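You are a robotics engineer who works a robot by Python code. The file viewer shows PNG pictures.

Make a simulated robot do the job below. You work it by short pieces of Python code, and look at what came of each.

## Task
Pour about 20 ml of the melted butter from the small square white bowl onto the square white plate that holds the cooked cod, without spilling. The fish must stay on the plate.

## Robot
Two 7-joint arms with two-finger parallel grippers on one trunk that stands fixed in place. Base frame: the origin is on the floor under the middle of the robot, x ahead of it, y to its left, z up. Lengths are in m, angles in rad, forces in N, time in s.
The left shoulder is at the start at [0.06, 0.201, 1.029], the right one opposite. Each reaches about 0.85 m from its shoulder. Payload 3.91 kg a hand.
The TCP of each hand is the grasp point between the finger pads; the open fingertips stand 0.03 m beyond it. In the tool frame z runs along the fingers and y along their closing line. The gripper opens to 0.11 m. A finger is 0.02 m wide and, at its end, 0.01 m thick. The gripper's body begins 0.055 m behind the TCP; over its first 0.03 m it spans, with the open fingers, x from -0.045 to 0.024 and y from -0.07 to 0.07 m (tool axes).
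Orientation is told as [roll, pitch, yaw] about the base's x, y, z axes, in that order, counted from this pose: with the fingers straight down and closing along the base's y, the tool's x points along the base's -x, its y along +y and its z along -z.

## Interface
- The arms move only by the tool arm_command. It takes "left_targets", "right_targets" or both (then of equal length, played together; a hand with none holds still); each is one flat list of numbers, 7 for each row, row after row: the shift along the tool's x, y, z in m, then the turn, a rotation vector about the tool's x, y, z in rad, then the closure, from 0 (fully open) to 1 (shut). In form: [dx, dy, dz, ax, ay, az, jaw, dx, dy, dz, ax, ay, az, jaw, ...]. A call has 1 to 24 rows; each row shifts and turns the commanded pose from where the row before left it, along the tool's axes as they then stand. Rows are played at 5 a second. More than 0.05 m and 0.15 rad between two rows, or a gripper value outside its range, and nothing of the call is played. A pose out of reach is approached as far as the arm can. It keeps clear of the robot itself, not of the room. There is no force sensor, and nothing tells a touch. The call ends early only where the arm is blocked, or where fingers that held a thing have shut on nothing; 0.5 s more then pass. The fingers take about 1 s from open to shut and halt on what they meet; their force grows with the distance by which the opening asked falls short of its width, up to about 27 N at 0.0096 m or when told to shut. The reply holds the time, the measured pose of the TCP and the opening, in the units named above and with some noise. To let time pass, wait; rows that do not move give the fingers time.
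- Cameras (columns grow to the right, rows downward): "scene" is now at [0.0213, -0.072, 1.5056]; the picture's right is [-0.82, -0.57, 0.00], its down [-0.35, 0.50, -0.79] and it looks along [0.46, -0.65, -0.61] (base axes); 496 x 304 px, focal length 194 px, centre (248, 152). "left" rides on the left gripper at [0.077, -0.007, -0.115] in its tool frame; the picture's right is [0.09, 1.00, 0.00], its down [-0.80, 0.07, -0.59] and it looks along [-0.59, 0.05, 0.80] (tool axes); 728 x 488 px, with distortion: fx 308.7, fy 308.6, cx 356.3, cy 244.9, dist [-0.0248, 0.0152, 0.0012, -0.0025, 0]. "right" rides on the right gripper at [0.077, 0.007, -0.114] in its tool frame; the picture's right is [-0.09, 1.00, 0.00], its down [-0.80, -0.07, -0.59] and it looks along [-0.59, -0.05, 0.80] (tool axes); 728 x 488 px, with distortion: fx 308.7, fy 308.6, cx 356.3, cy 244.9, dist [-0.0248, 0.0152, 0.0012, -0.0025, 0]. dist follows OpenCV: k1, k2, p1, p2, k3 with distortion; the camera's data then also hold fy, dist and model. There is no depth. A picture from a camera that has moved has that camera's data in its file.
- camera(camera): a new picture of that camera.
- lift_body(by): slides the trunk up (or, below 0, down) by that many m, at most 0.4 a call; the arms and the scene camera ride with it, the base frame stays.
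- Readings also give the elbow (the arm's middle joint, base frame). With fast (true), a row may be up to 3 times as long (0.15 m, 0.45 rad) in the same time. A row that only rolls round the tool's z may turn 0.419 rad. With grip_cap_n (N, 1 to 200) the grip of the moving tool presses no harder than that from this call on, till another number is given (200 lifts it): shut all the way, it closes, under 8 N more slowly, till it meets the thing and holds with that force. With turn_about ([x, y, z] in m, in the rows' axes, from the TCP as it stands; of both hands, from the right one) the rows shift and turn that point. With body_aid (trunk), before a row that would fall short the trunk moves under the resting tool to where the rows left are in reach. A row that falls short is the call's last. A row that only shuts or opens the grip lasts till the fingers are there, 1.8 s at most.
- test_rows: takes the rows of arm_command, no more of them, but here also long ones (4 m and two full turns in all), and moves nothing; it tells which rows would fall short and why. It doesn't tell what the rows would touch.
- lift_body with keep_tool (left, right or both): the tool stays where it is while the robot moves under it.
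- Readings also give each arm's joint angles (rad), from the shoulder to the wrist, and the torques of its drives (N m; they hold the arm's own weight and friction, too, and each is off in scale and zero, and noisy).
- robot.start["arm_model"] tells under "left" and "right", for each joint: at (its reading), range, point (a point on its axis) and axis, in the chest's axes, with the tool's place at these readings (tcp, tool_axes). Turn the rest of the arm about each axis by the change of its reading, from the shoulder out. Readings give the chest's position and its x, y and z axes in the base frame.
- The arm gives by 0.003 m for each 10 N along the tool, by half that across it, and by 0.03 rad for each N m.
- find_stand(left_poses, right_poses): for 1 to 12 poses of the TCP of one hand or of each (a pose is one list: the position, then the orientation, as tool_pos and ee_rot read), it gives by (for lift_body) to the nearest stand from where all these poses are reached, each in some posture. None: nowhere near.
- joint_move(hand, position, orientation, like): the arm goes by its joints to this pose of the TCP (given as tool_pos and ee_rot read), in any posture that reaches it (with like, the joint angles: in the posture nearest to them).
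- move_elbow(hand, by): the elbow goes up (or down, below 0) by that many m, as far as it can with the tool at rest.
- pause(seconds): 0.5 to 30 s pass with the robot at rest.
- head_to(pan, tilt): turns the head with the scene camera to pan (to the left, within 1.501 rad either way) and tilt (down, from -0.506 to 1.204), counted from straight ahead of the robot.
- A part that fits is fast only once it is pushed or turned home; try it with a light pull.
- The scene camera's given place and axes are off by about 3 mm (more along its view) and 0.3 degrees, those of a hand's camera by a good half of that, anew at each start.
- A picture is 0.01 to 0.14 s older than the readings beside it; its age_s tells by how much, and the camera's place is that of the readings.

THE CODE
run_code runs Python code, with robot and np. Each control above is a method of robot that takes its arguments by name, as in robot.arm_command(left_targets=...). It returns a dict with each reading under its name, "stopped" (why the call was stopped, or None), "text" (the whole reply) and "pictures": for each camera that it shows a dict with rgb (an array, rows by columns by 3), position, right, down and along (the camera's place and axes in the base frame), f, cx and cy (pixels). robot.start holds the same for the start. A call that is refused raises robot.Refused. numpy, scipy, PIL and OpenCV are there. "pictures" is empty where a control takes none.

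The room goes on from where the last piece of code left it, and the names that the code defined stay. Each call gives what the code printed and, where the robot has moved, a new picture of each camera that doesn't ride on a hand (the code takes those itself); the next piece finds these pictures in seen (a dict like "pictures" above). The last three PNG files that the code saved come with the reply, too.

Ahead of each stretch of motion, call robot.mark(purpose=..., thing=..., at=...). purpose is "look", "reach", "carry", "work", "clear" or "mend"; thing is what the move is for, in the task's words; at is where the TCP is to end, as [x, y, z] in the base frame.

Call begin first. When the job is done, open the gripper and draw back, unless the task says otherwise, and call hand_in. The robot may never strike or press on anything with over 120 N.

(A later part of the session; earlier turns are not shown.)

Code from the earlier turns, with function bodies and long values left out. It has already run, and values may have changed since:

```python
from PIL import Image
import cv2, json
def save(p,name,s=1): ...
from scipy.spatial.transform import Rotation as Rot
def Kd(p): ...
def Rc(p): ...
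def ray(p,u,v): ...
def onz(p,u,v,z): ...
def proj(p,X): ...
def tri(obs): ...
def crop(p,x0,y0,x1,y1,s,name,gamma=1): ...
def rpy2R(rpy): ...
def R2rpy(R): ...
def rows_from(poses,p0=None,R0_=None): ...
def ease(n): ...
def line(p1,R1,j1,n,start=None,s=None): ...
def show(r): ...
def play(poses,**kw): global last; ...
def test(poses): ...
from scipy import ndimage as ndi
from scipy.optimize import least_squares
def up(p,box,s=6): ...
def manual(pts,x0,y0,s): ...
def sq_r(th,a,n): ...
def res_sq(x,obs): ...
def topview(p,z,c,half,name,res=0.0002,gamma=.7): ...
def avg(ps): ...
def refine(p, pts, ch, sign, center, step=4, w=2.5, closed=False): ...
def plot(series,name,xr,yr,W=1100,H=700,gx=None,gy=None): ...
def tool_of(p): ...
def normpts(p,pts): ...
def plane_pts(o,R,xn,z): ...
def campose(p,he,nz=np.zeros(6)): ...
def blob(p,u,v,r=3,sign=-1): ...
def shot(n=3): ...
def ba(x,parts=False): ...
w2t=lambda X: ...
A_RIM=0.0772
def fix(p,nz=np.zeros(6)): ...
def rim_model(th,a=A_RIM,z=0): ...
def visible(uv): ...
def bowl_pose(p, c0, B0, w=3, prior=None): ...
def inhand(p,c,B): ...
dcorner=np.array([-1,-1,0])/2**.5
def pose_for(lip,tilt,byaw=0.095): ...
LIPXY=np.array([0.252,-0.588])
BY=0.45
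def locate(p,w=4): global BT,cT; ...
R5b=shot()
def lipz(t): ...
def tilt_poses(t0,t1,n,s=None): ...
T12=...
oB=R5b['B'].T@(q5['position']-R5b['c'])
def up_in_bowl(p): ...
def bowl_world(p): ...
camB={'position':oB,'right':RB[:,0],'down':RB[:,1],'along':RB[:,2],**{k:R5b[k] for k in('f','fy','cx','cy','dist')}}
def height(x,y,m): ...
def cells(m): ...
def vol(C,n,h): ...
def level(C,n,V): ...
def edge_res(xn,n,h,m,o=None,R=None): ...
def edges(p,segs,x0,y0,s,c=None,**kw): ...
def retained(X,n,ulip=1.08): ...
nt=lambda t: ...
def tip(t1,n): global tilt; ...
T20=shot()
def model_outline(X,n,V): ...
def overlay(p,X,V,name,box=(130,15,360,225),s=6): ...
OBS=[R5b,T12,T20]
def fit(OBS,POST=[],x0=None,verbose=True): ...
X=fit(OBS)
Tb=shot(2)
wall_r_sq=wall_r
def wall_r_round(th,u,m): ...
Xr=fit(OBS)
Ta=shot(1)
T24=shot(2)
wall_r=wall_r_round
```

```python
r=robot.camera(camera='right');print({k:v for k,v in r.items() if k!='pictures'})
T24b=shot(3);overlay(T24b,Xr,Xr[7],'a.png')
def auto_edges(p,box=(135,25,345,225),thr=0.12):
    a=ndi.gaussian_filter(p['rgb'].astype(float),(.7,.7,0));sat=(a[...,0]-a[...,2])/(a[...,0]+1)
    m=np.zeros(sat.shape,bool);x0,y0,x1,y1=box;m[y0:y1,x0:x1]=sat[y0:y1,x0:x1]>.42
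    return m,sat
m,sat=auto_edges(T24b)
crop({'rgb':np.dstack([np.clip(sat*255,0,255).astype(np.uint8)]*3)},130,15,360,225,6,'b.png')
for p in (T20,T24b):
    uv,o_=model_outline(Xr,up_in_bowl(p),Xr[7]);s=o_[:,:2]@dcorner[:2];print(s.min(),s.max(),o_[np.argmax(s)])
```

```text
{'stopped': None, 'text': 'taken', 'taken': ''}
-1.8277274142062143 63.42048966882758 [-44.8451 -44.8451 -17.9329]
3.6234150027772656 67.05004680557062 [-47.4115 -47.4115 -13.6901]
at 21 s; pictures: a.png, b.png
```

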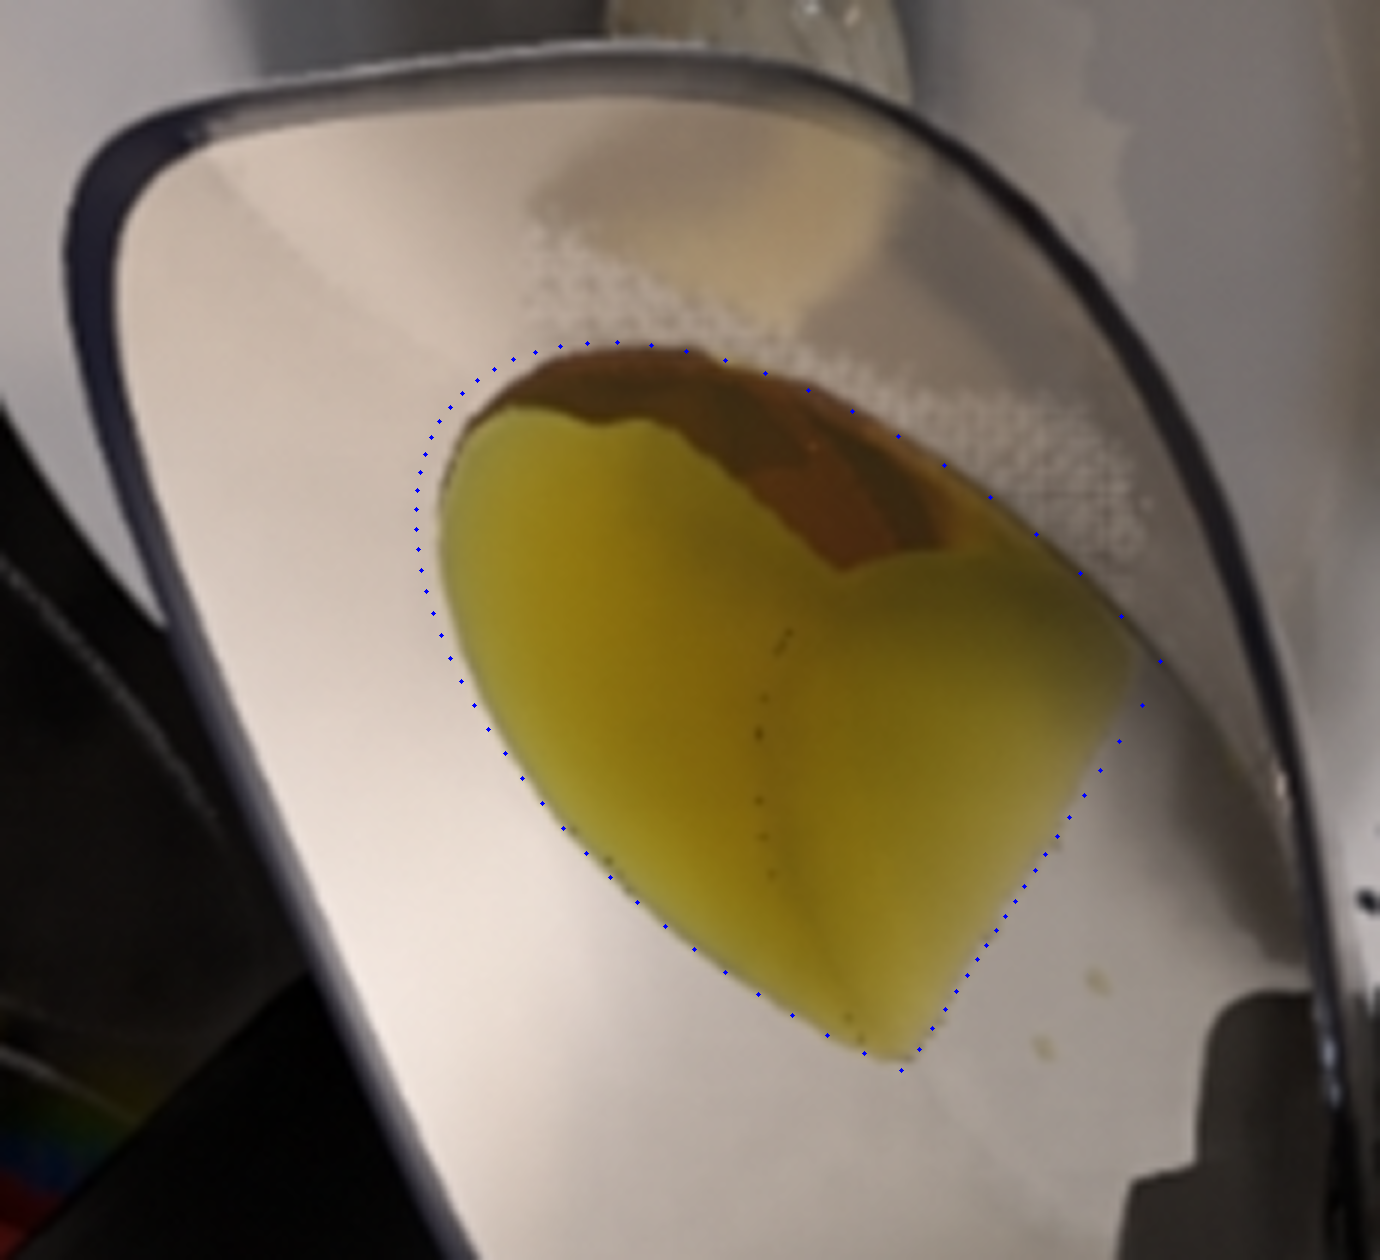

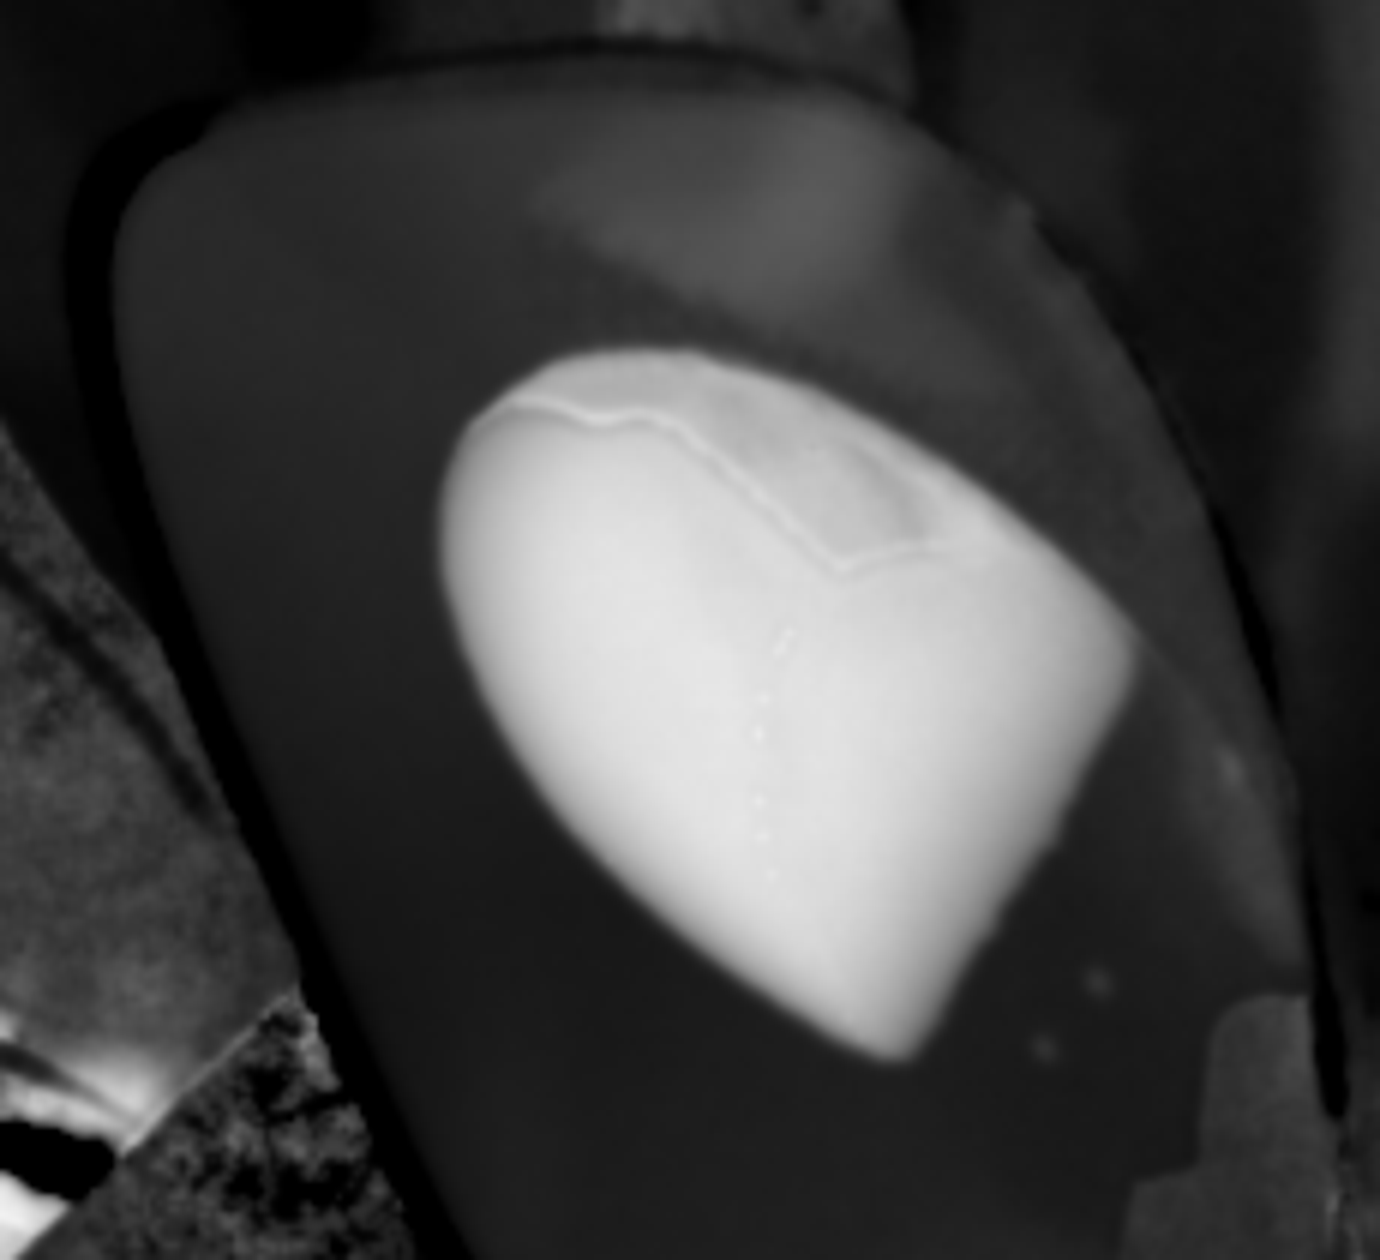

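```python
def pool_edge(p,thr=.33,step=4):
    a=ndi.gaussian_filter(p['rgb'].astype(float),(.7,.7,0));sat=(a[...,0]-a[...,2])/(a[...,0]+1)
    s=4;S=cv2.resize(sat[:260,:360].astype(np.float32),None,fx=s,fy=s,interpolation=cv2.INTER_CUBIC)
    inside=np.zeros(S.shape,np.uint8);cv2.fillPoly(inside,[((proj(camB,rim_model(np.radians(np.arange(0,360,3.))))+.5)*s).astype(np.int32)],1)
    core=(S>.5)&(inside>0);lab,n=ndi.label(core);core=lab==1+np.argmax(ndi.sum(core,lab,range(1,n+1)))
    yy,xx=np.mgrid[:S.shape[0],:S.shape[1]]
    near=ndi.distance_transform_edt(~core)<24
    T=np.where(yy/s<115,.5,np.where(yy/s<125,.4,thr-.05))
    m=ndi.binary_fill_holes((S>T)&near&(inside>0))
    cs,_=cv2.findContours(m.astype(np.uint8),cv2.RETR_EXTERNAL,cv2.CHAIN_APPROX_NONE);c=max(cs,key=len)[:,0]
    c=(c+.5)/s-.5
    return refine(p,c[::step*s*2],[0,0,1],1,c.mean(0),closed=True,w=2.5)
T24b['e']=pool_edge(T24b);T20['e']=pool_edge(T20)
tip(28,6)
Ta=shot(1);T28=shot(2);print(np.degrees(np.arccos(up_in_bowl(T28)[2])));save(T28,'b.png',2)
T28['e']=pool_edge(T28);overlay(T28,Xr,Xr[7],'a.png')
```

```text
{'stopped': None, 'clock': 22.5, 'right_tool_pos': [0.2459, -0.4449, 1.0478], 'right_ee_rot': [-0.321, -0.331, 0.391], 'right_finger_gap': 0.0017, 'right_joint angles': [0.393, -0.485, -0.298, 2.159, -0.328, 0.798, -0.969], 'right_joint torques': [0.45, -2.12, 3.78, -7.84, 0.14, -1.09, 0.02], 'right_elbow': [-0.086, -0.248, 1.3296], "right joints allow a turn about the tool's z of": [5.236, -2.793], 'chest position': [0.0011, -0.0003, 1.0284]}
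cmd [ 0.2471 -0.4463  1.0469] [-0.322  -0.3346  0.3908]
27.69215544687797
at 23 s; pictures: scene, b.png, a.png
```

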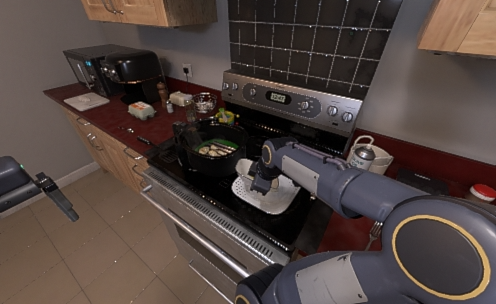

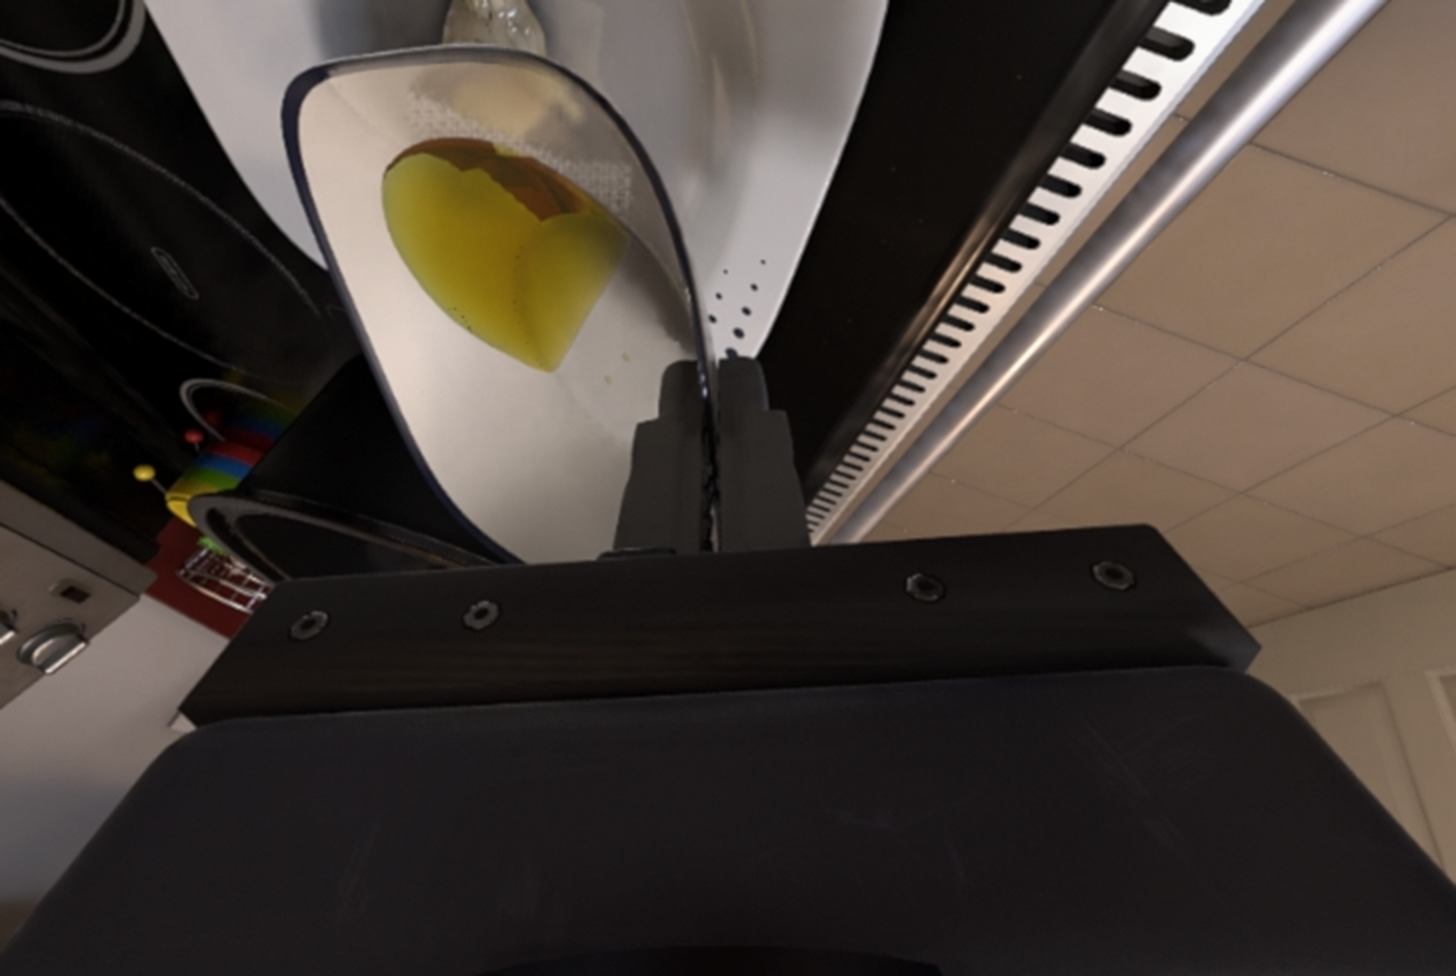

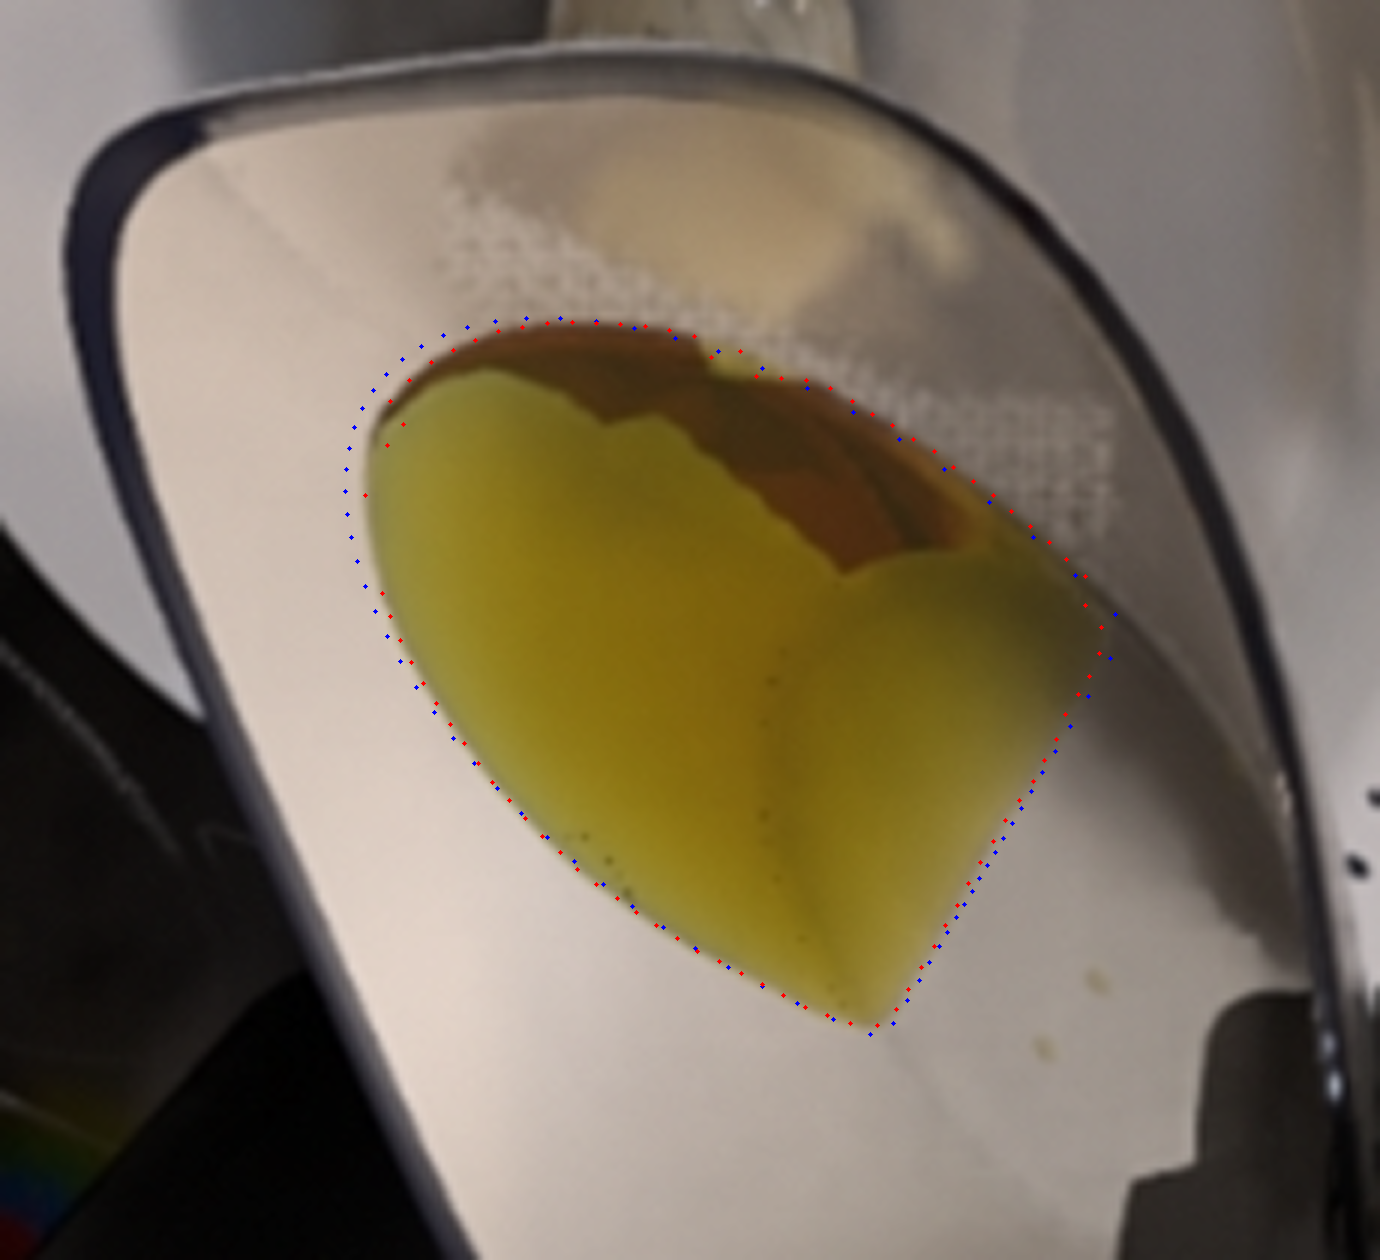

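```python
pdir=(Rot.from_euler('z',BY).as_matrix()@dcorner)[:2]
def lipz(t): return float(np.interp(t,[0,10,20,25,28,36,42,55],[1.03,1.010,0.994,0.987,0.984,0.972,0.967,0.964]))
def lipxy(t): return LIPXY+pdir*np.interp(t,[28,33],[0,0.011])
def tilt_poses(t0,t1,n,s=None): return [pose_for([*lipxy(t),lipz(t)],t,BY) for t in t0+(t1-t0)*(ease(n) if s is None else np.array(s))]
def estV(p,X,sel=None):
    m=X[:7];C=cells(m);n=up_in_bowl(p)+np.r_[X[8:10],0];n/=np.linalg.norm(n);e=p['e'] if sel is None else p['e'][sel(p['e'])];xn=normpts(p,e)
    f=least_squares(lambda h:edge_res(xn,n,h[0],m,oB*1e3+X[11:14])-X[10],[level(C,n,22)],loss='soft_l1',f_scale=.5)
    return round(float(vol(C,n,f.x[0])),2),round(float(vol(C,n,f.x[0]+1.9)),2),round(float(np.median(np.abs(f.fun))),2)
for p in (T20,T24b,T28): print(estV(p,Xr))
tip(33,7)
Ta=shot(1);T33=shot(2);print(np.degrees(np.arccos(up_in_bowl(T33)[2])));save(T33,'b.png',2)
T33['e']=pool_edge(T33);overlay(T33,Xr,Xr[7],'a.png');print(estV(T33,Xr))
```

```text
(29.75, 40.35, 0.45)
(28.26, 38.34, 0.78)
(28.1, 38.1, 0.88)
{'stopped': None, 'clock': 24.8, 'right_tool_pos': [0.2391, -0.4628, 1.0528], 'right_ee_rot': [-0.25, -0.393, 0.367], 'right_finger_gap': 0.0017, 'right_joint angles': [0.318, -0.475, -0.45, 2.084, -0.227, 0.86, -1.096], 'right_joint torques': [0.89, -2.33, 4.18, -7.39, 0.25, -1.14, 0.01], 'right_elbow': [-0.0886, -0.2592, 1.3281], "right joints allow a turn about the tool's z of": [5.061, -2.793], 'chest position': [0.001, -0.0003, 1.0284]}
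cmd [ 0.2415 -0.4623  1.0506] [-0.2515 -0.3918  0.3657]
32.84986220920134
(27.43, 37.51, 1.07)
at 25 s; pictures: scene, b.png, a.png
```

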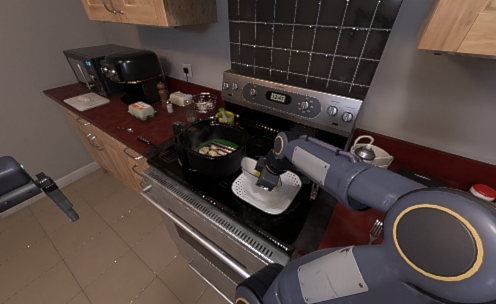

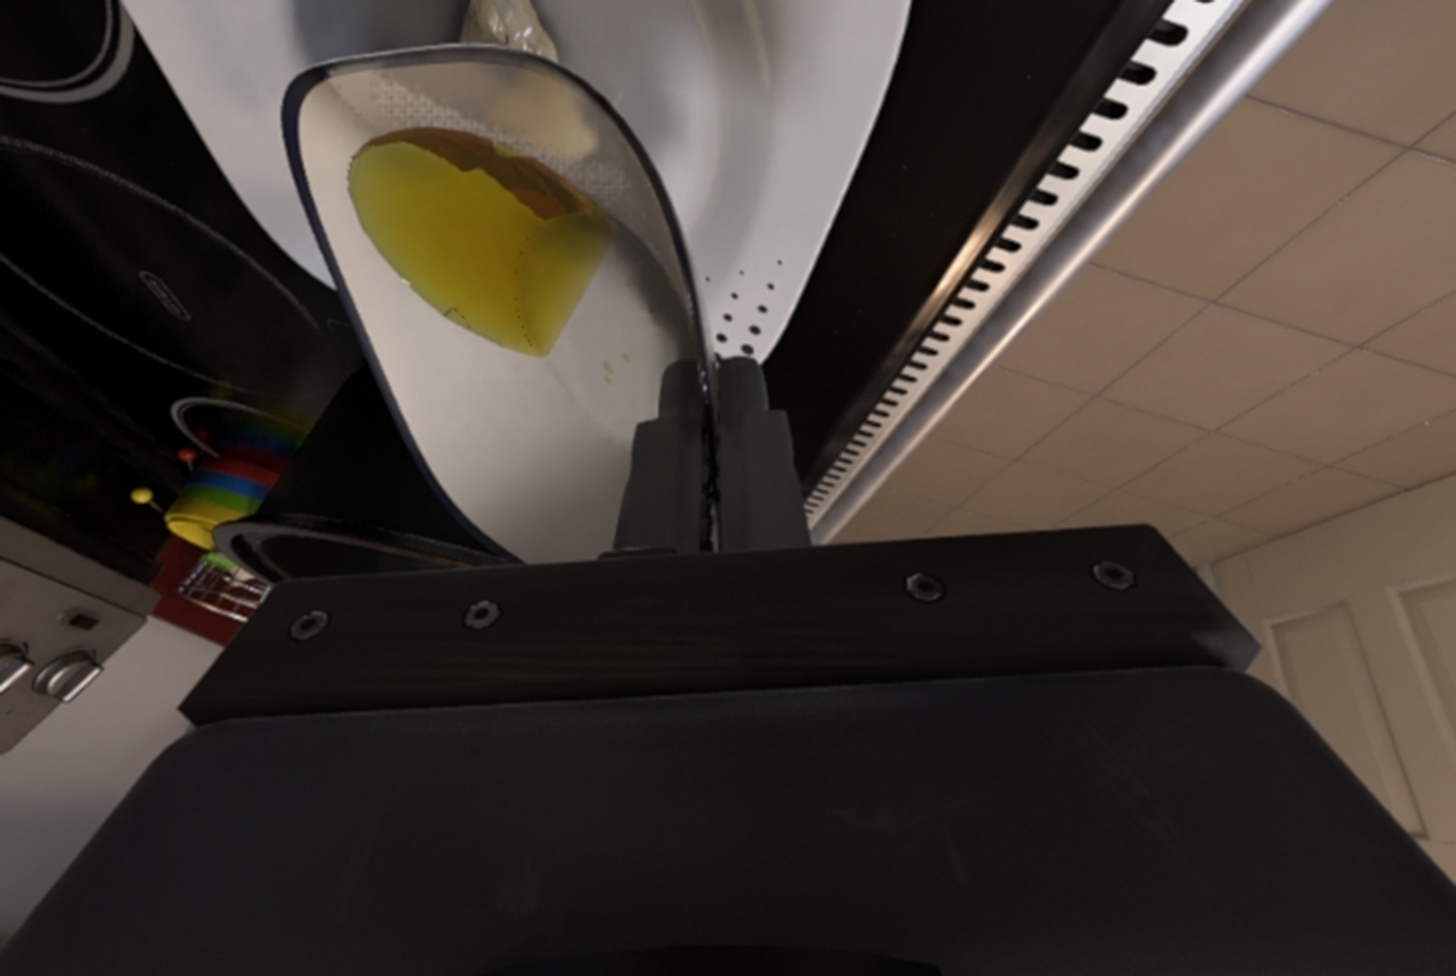

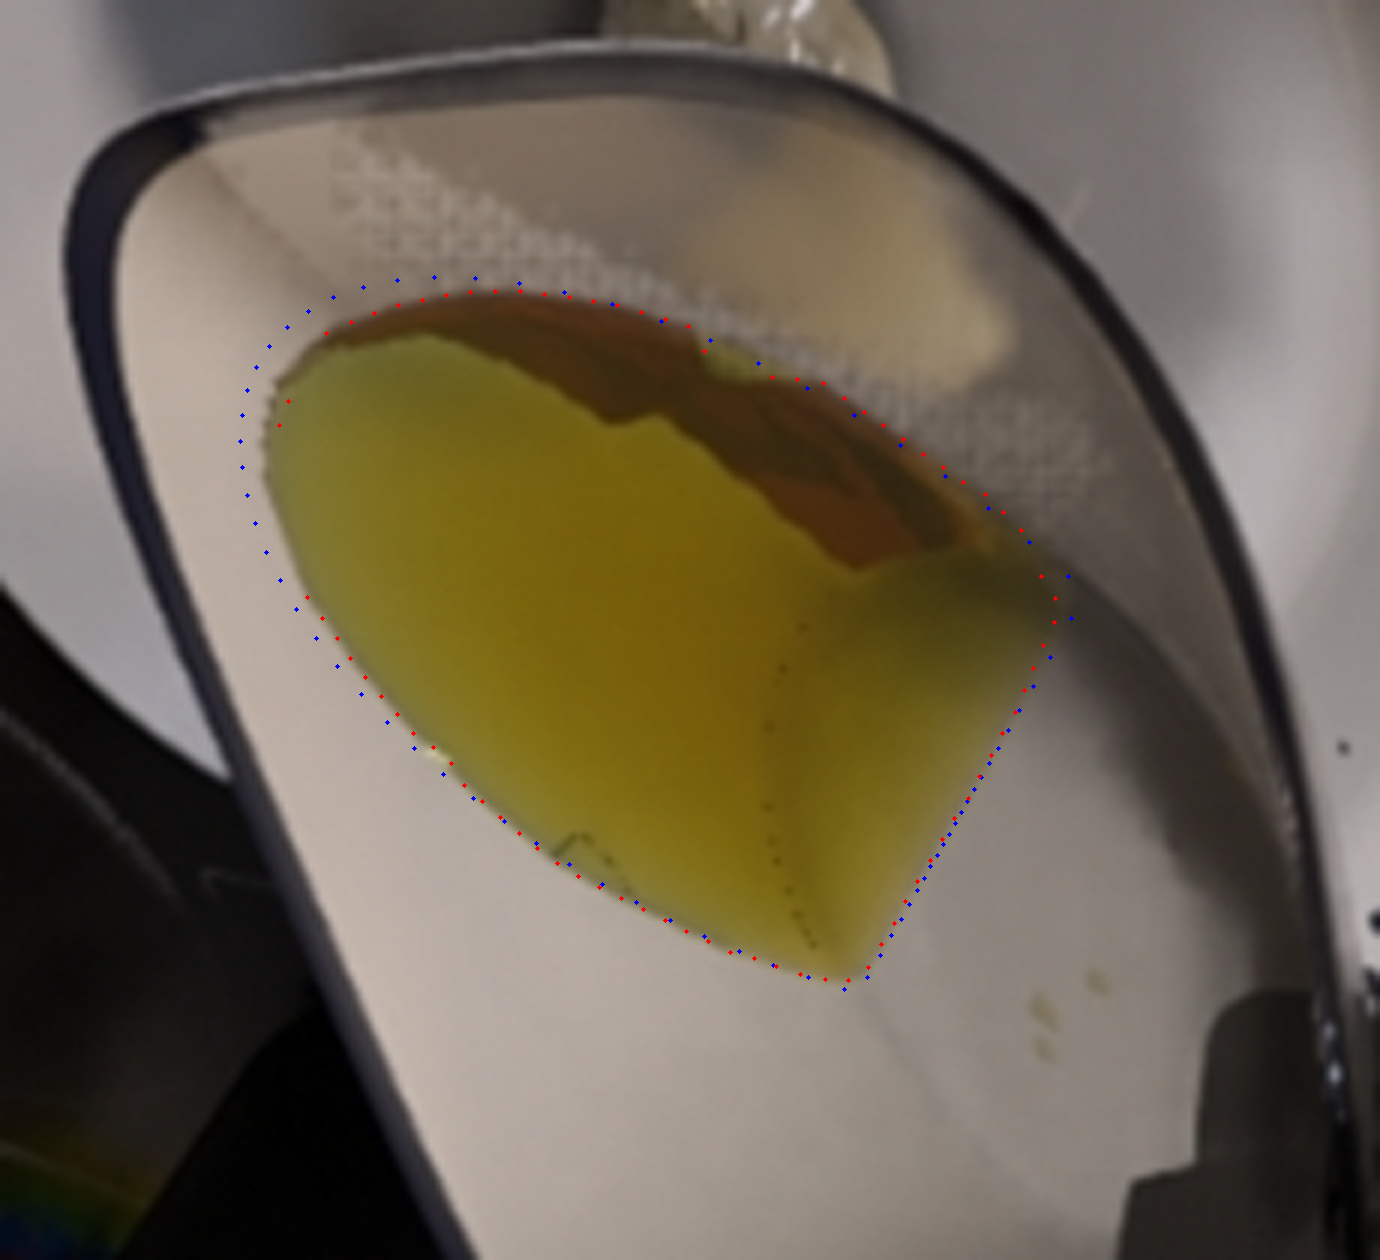

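```python
def pool_edge(p,step=4,top=.5,left=.33):
    a=ndi.gaussian_filter(p['rgb'].astype(float),(.7,.7,0));sat=(a[...,0]-a[...,2])/(a[...,0]+1)
    s=4;S=cv2.resize(sat[:260,:360].astype(np.float32),None,fx=s,fy=s,interpolation=cv2.INTER_CUBIC)
    inside=np.zeros(S.shape,np.uint8);cv2.fillPoly(inside,[((proj(camB,rim_model(np.radians(np.arange(0,360,3.))))+.5)*s).astype(np.int32)],1)
    core=(S>.55)&(inside>0);lab,n=ndi.label(core);core=lab==1+np.argmax(ndi.sum(core,lab,range(1,n+1)))
    yy,xx=np.mgrid[:S.shape[0],:S.shape[1]]/s
    near=ndi.distance_transform_edt(~core)<50
    T=np.where(yy<72+(xx-185)*.33,top-.08,left)
    m=ndi.binary_opening(ndi.binary_fill_holes((S>T)&near&(inside>0)),iterations=4)
    cs,_=cv2.findContours(m.astype(np.uint8),cv2.RETR_EXTERNAL,cv2.CHAIN_APPROX_NONE);c=max(cs,key=len)[:,0]
    c=(c+.5)/s-.5;p['area']=m.sum()/s/s
    return refine(p,c[::step*s*2],[0,0,1],1,c.mean(0),closed=True,w=2.5)
for p in (T20,T24b,T28,T33): p['e']=pool_edge(p);print(p['area'])
OBS=[R5b,T12,T20,T24b,T28,T33];Xr=fit(OBS,x0=Xr);print([(t,round(float(retained(Xr,nt(t))),1)) for t in range(32,52,2)])
for p in (T20,T24b,T28,T33): print(estV(p,Xr))
tip(37,6)
seq=[shot(1) for i in range(3)];T37=seq[-1];print(np.degrees(np.arccos(up_in_bowl(T37)[2])));save(T37,'b.png',2)
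for p in seq: p['e']=pool_edge(p);print(estV(p,Xr),p['area'])
overlay(T37,Xr,Xr[7],'a.png')
```

```text
9104.375
8923.875
9334.9375
9825.9375
m [-42.3074  39.3163   0.321    0.1577  -0.3     -0.5     -0.    ] V 29.99 +- 0.39 g,b,dc,men [-0.0085  0.0016 -0.0925  0.2233  1.1153 -0.3313  1.6158] dn [ 0.0024  0.0005 -0.0048  0.0036  0.0023 -0.0026 -0.0038 -0.0025  0.0023
  0.0016  0.0011 -0.0006] Vpost [] [] rms [0.46, 0.56, 0.5, 0.51, 0.46, 0.48]
[(32, 52.7), (34, 42.2), (36, 33.2), (38, 25.6), (40, 19.2), (42, 13.8), (44, 9.3), (46, 5.7), (48, 2.9), (50, 1.1)]
(30.62, 41.37, 0.44)
(29.11, 39.25, 0.42)
(30.19, 40.38, 0.35)
(29.98, 40.28, 0.39)
{'stopped': None, 'clock': 26.7, 'right_tool_pos': [0.2397, -0.4679, 1.0549], 'right_ee_rot': [-0.196, -0.435, 0.348], 'right_finger_gap': 0.0017, 'right_joint angles': [0.298, -0.457, -0.511, 2.04, -0.145, 0.901, -1.166], 'right_joint torques': [0.14, -1.47, 3.57, -7.85, 0.42, -0.87, -0.03], 'right_elbow': [-0.084, -0.2663, 1.3295], "right joints allow a turn about the tool's z of": [5.061, -2.793], 'chest position': [0.001, -0.0004, 1.0285]}
cmd [ 0.2397 -0.4675  1.0539] [-0.1926 -0.4362  0.3421]
36.47495588002458
(30.48, 41.27, 0.82) 10629.6875
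(30.81, 41.65, 0.72) 10684.0625
(30.27, 41.01, 0.5) 10609.8125
at 27 s; pictures: scene, b.png, a.png
```

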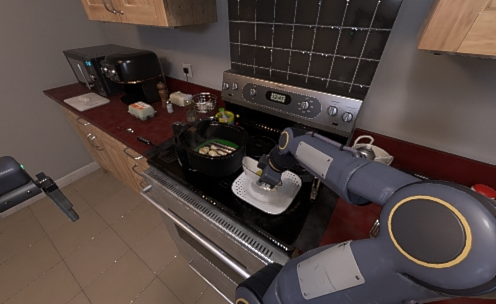

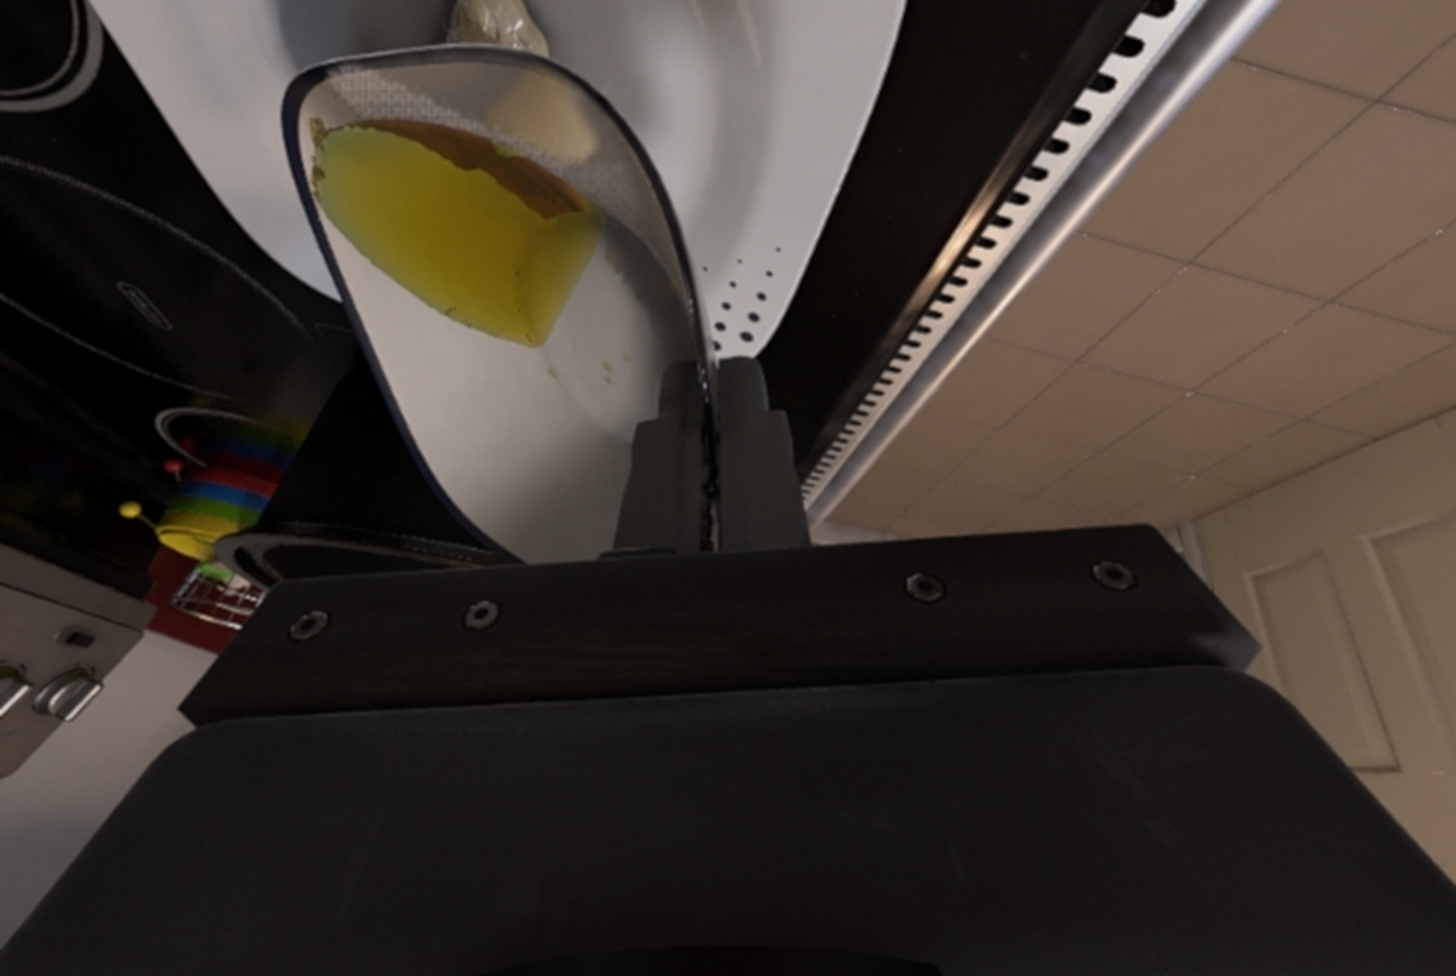

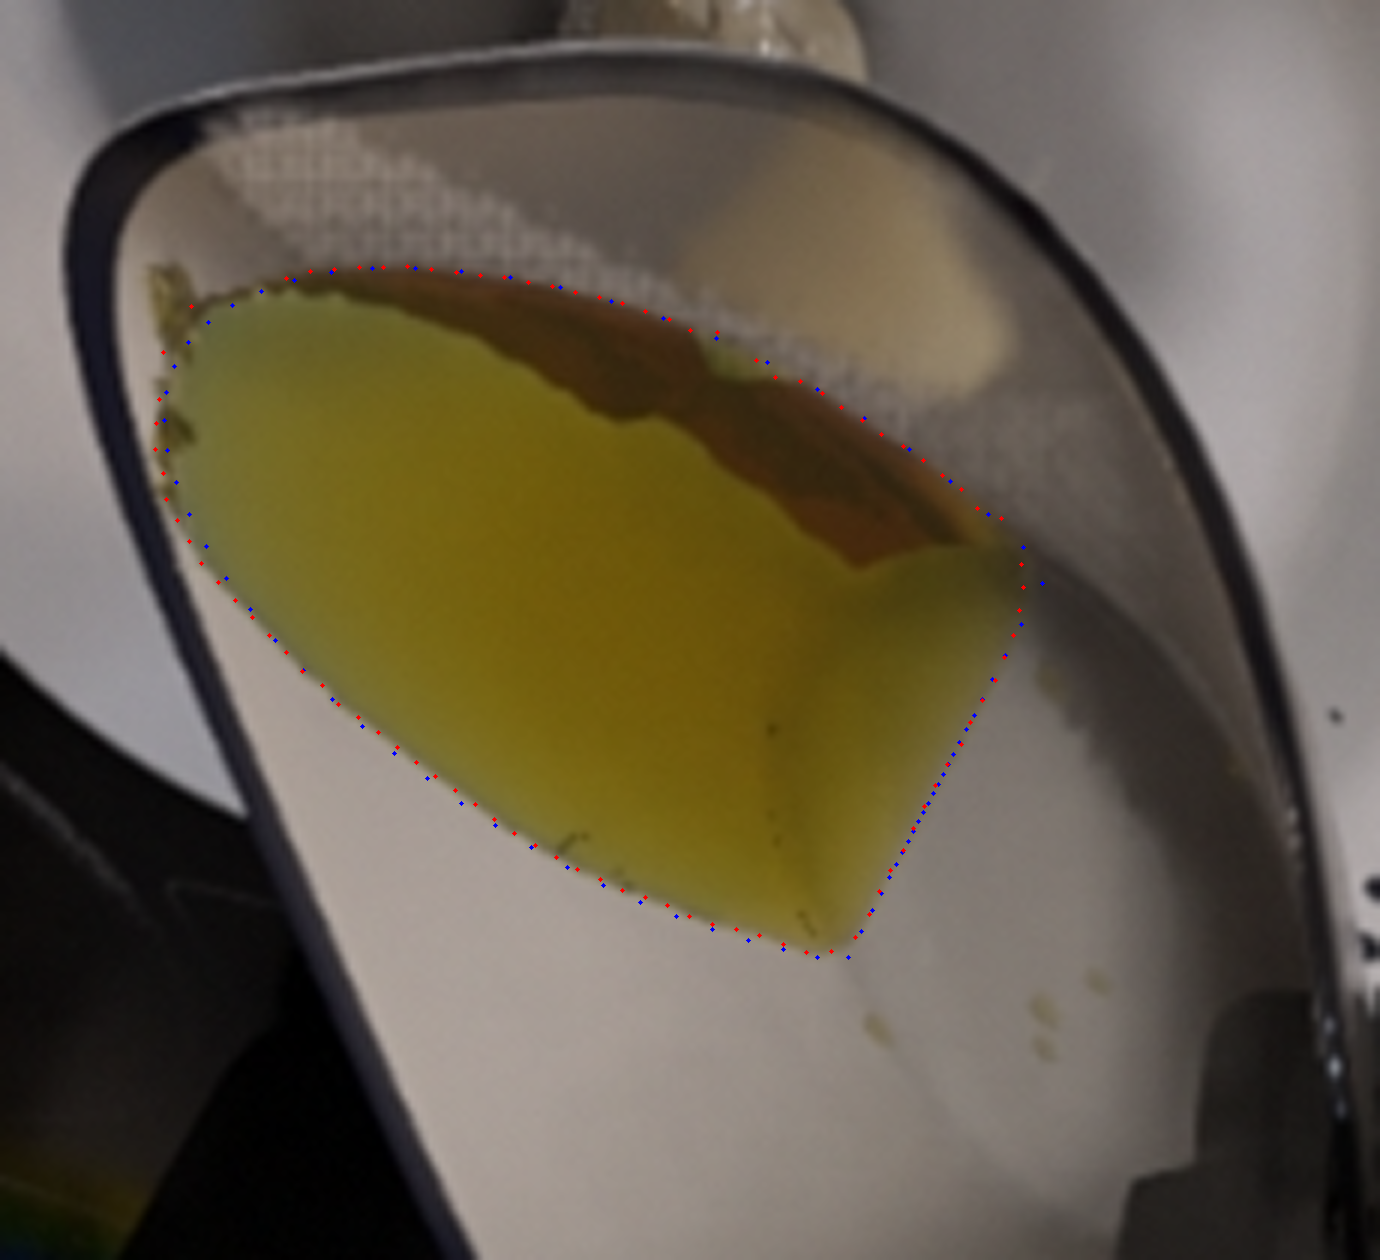

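```python
tip(41,9)
seq=[shot(1) for i in range(4)];T41=seq[-1];print(np.degrees(np.arccos(up_in_bowl(T41)[2])));save(T41,'b.png',2)
sel=lambda e:e[:,0]>185
for p in seq: p['e']=pool_edge(p);print(estV(p,Xr,sel),p['area'])
overlay(T41,Xr,estV(T41,Xr,sel)[0],'a.png')
```

```text
{'stopped': None, 'clock': 29.2, 'right_tool_pos': [0.2378, -0.4733, 1.0601], 'right_ee_rot': [-0.125, -0.478, 0.317], 'right_finger_gap': 0.0017, 'right_joint angles': [0.25, -0.44, -0.595, 1.981, -0.072, 0.97, -1.22], 'right_joint torques': [0.24, -1.5, 4.0, -7.7, 0.55, -0.7, -0.08], 'right_elbow': [-0.0836, -0.273, 1.3305], "right joints allow a turn about the tool's z of": [4.887, -2.793], 'chest position': [0.0011, -0.0004, 1.0285]}
cmd [ 0.2377 -0.4732  1.0588] [-0.1313 -0.4792  0.315 ]
40.94848674929181
(21.96, 31.55, 0.54) 9632.9375
(21.94, 31.53, 0.46) 9888.625
(21.27, 30.74, 0.48) 9761.625
(20.64, 29.99, 0.51) 9629.9375
at 30 s; pictures: scene, b.png, a.png
```

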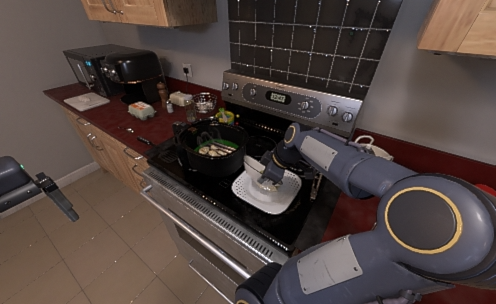

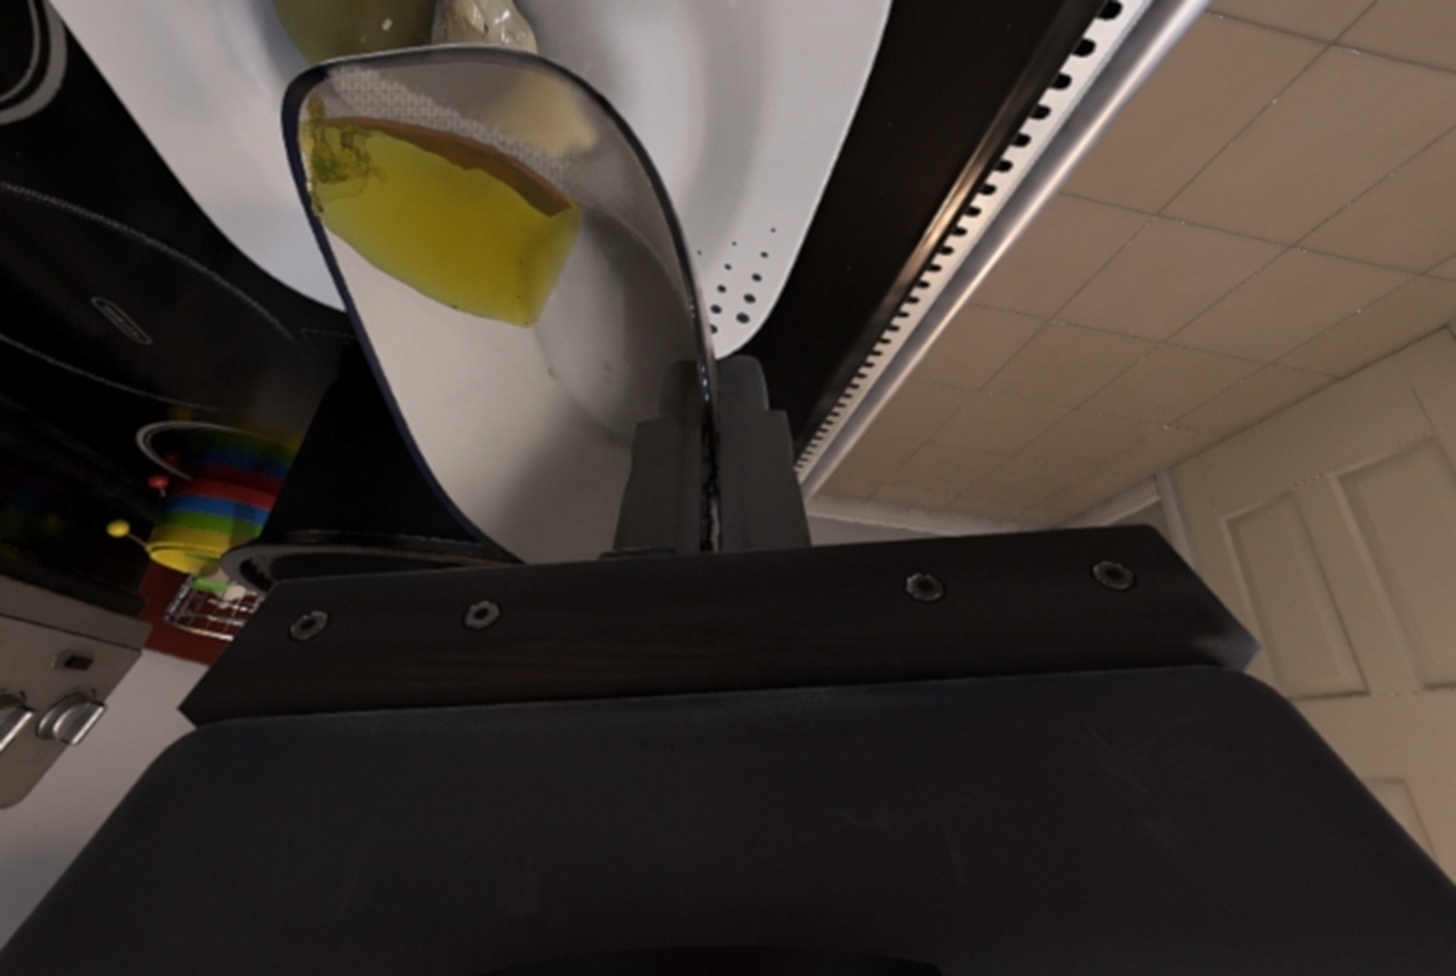

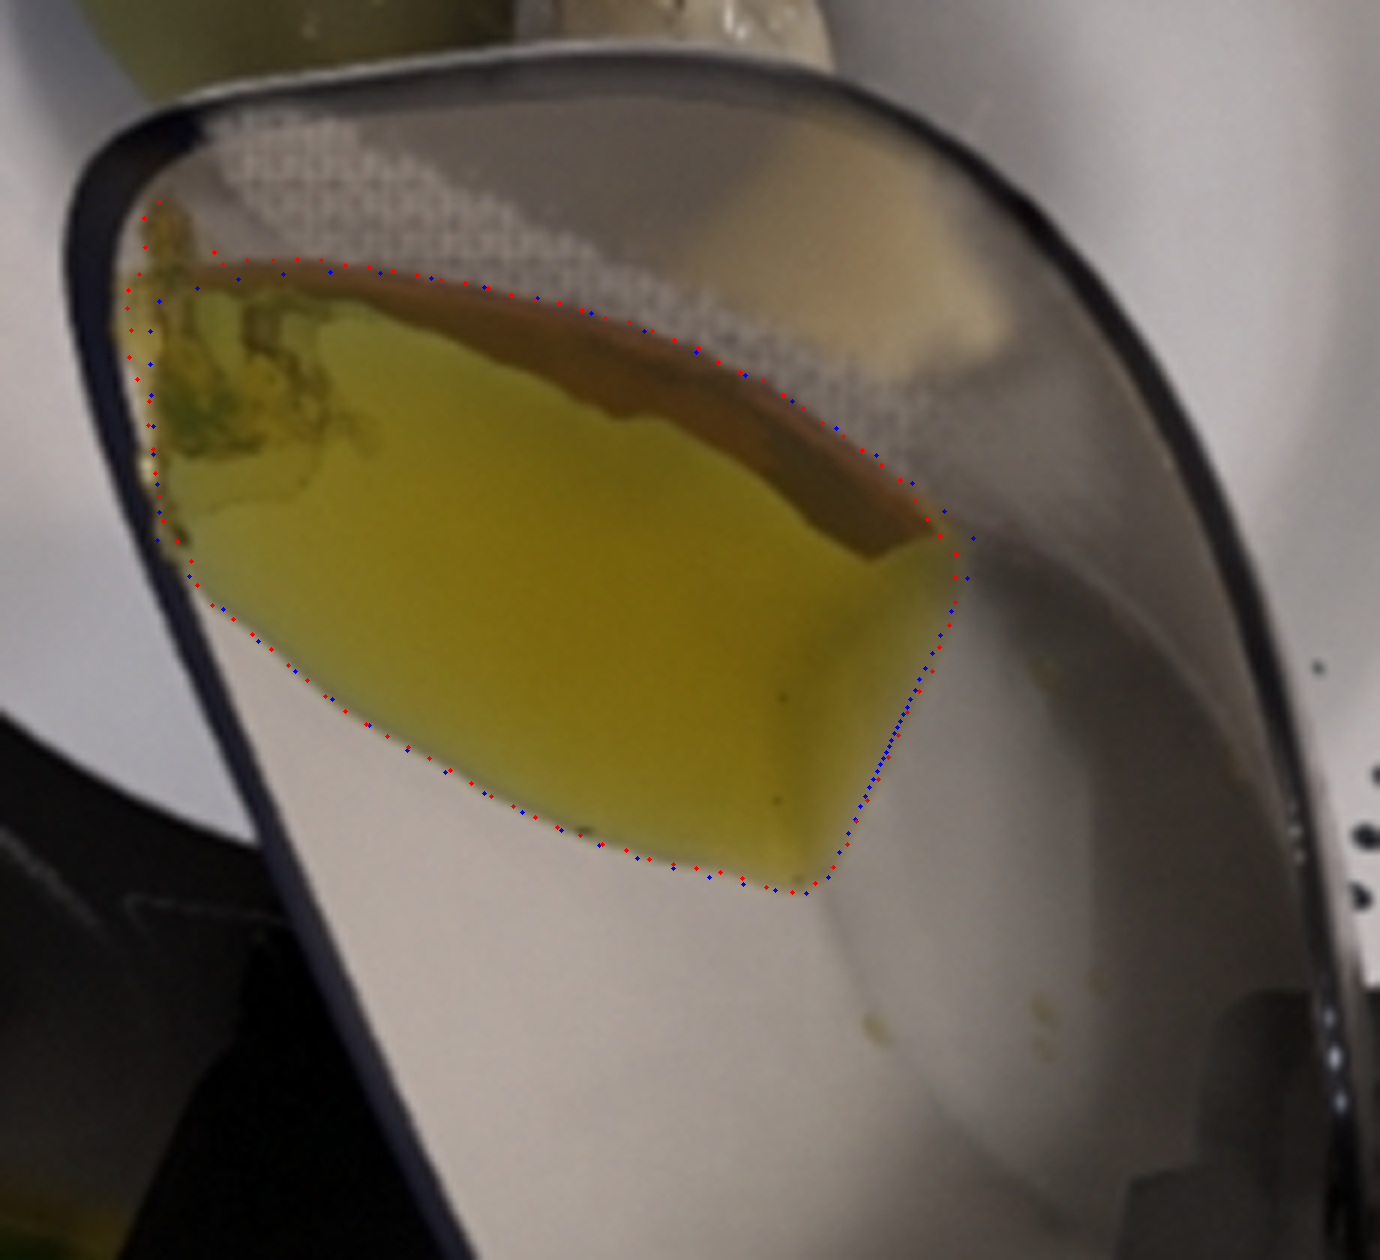

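```python
seq=[shot(1) for i in range(3)];T41b=seq[-1];print(np.degrees(np.arccos(up_in_bowl(T41b)[2])));save(T41b,'b.png',2)
for p in seq: p['e']=pool_edge(p);print(estV(p,Xr,sel),p['area'])
overlay(T41b,Xr,estV(T41b,Xr,sel)[0],'a.png')
```

```text
40.94357199511337
(16.09, 24.48, 0.46) 8307.125
(16.02, 24.39, 0.41) 8297.8125
(15.95, 24.29, 0.41) 8269.4375
at 33 s; pictures: b.png, a.png
```

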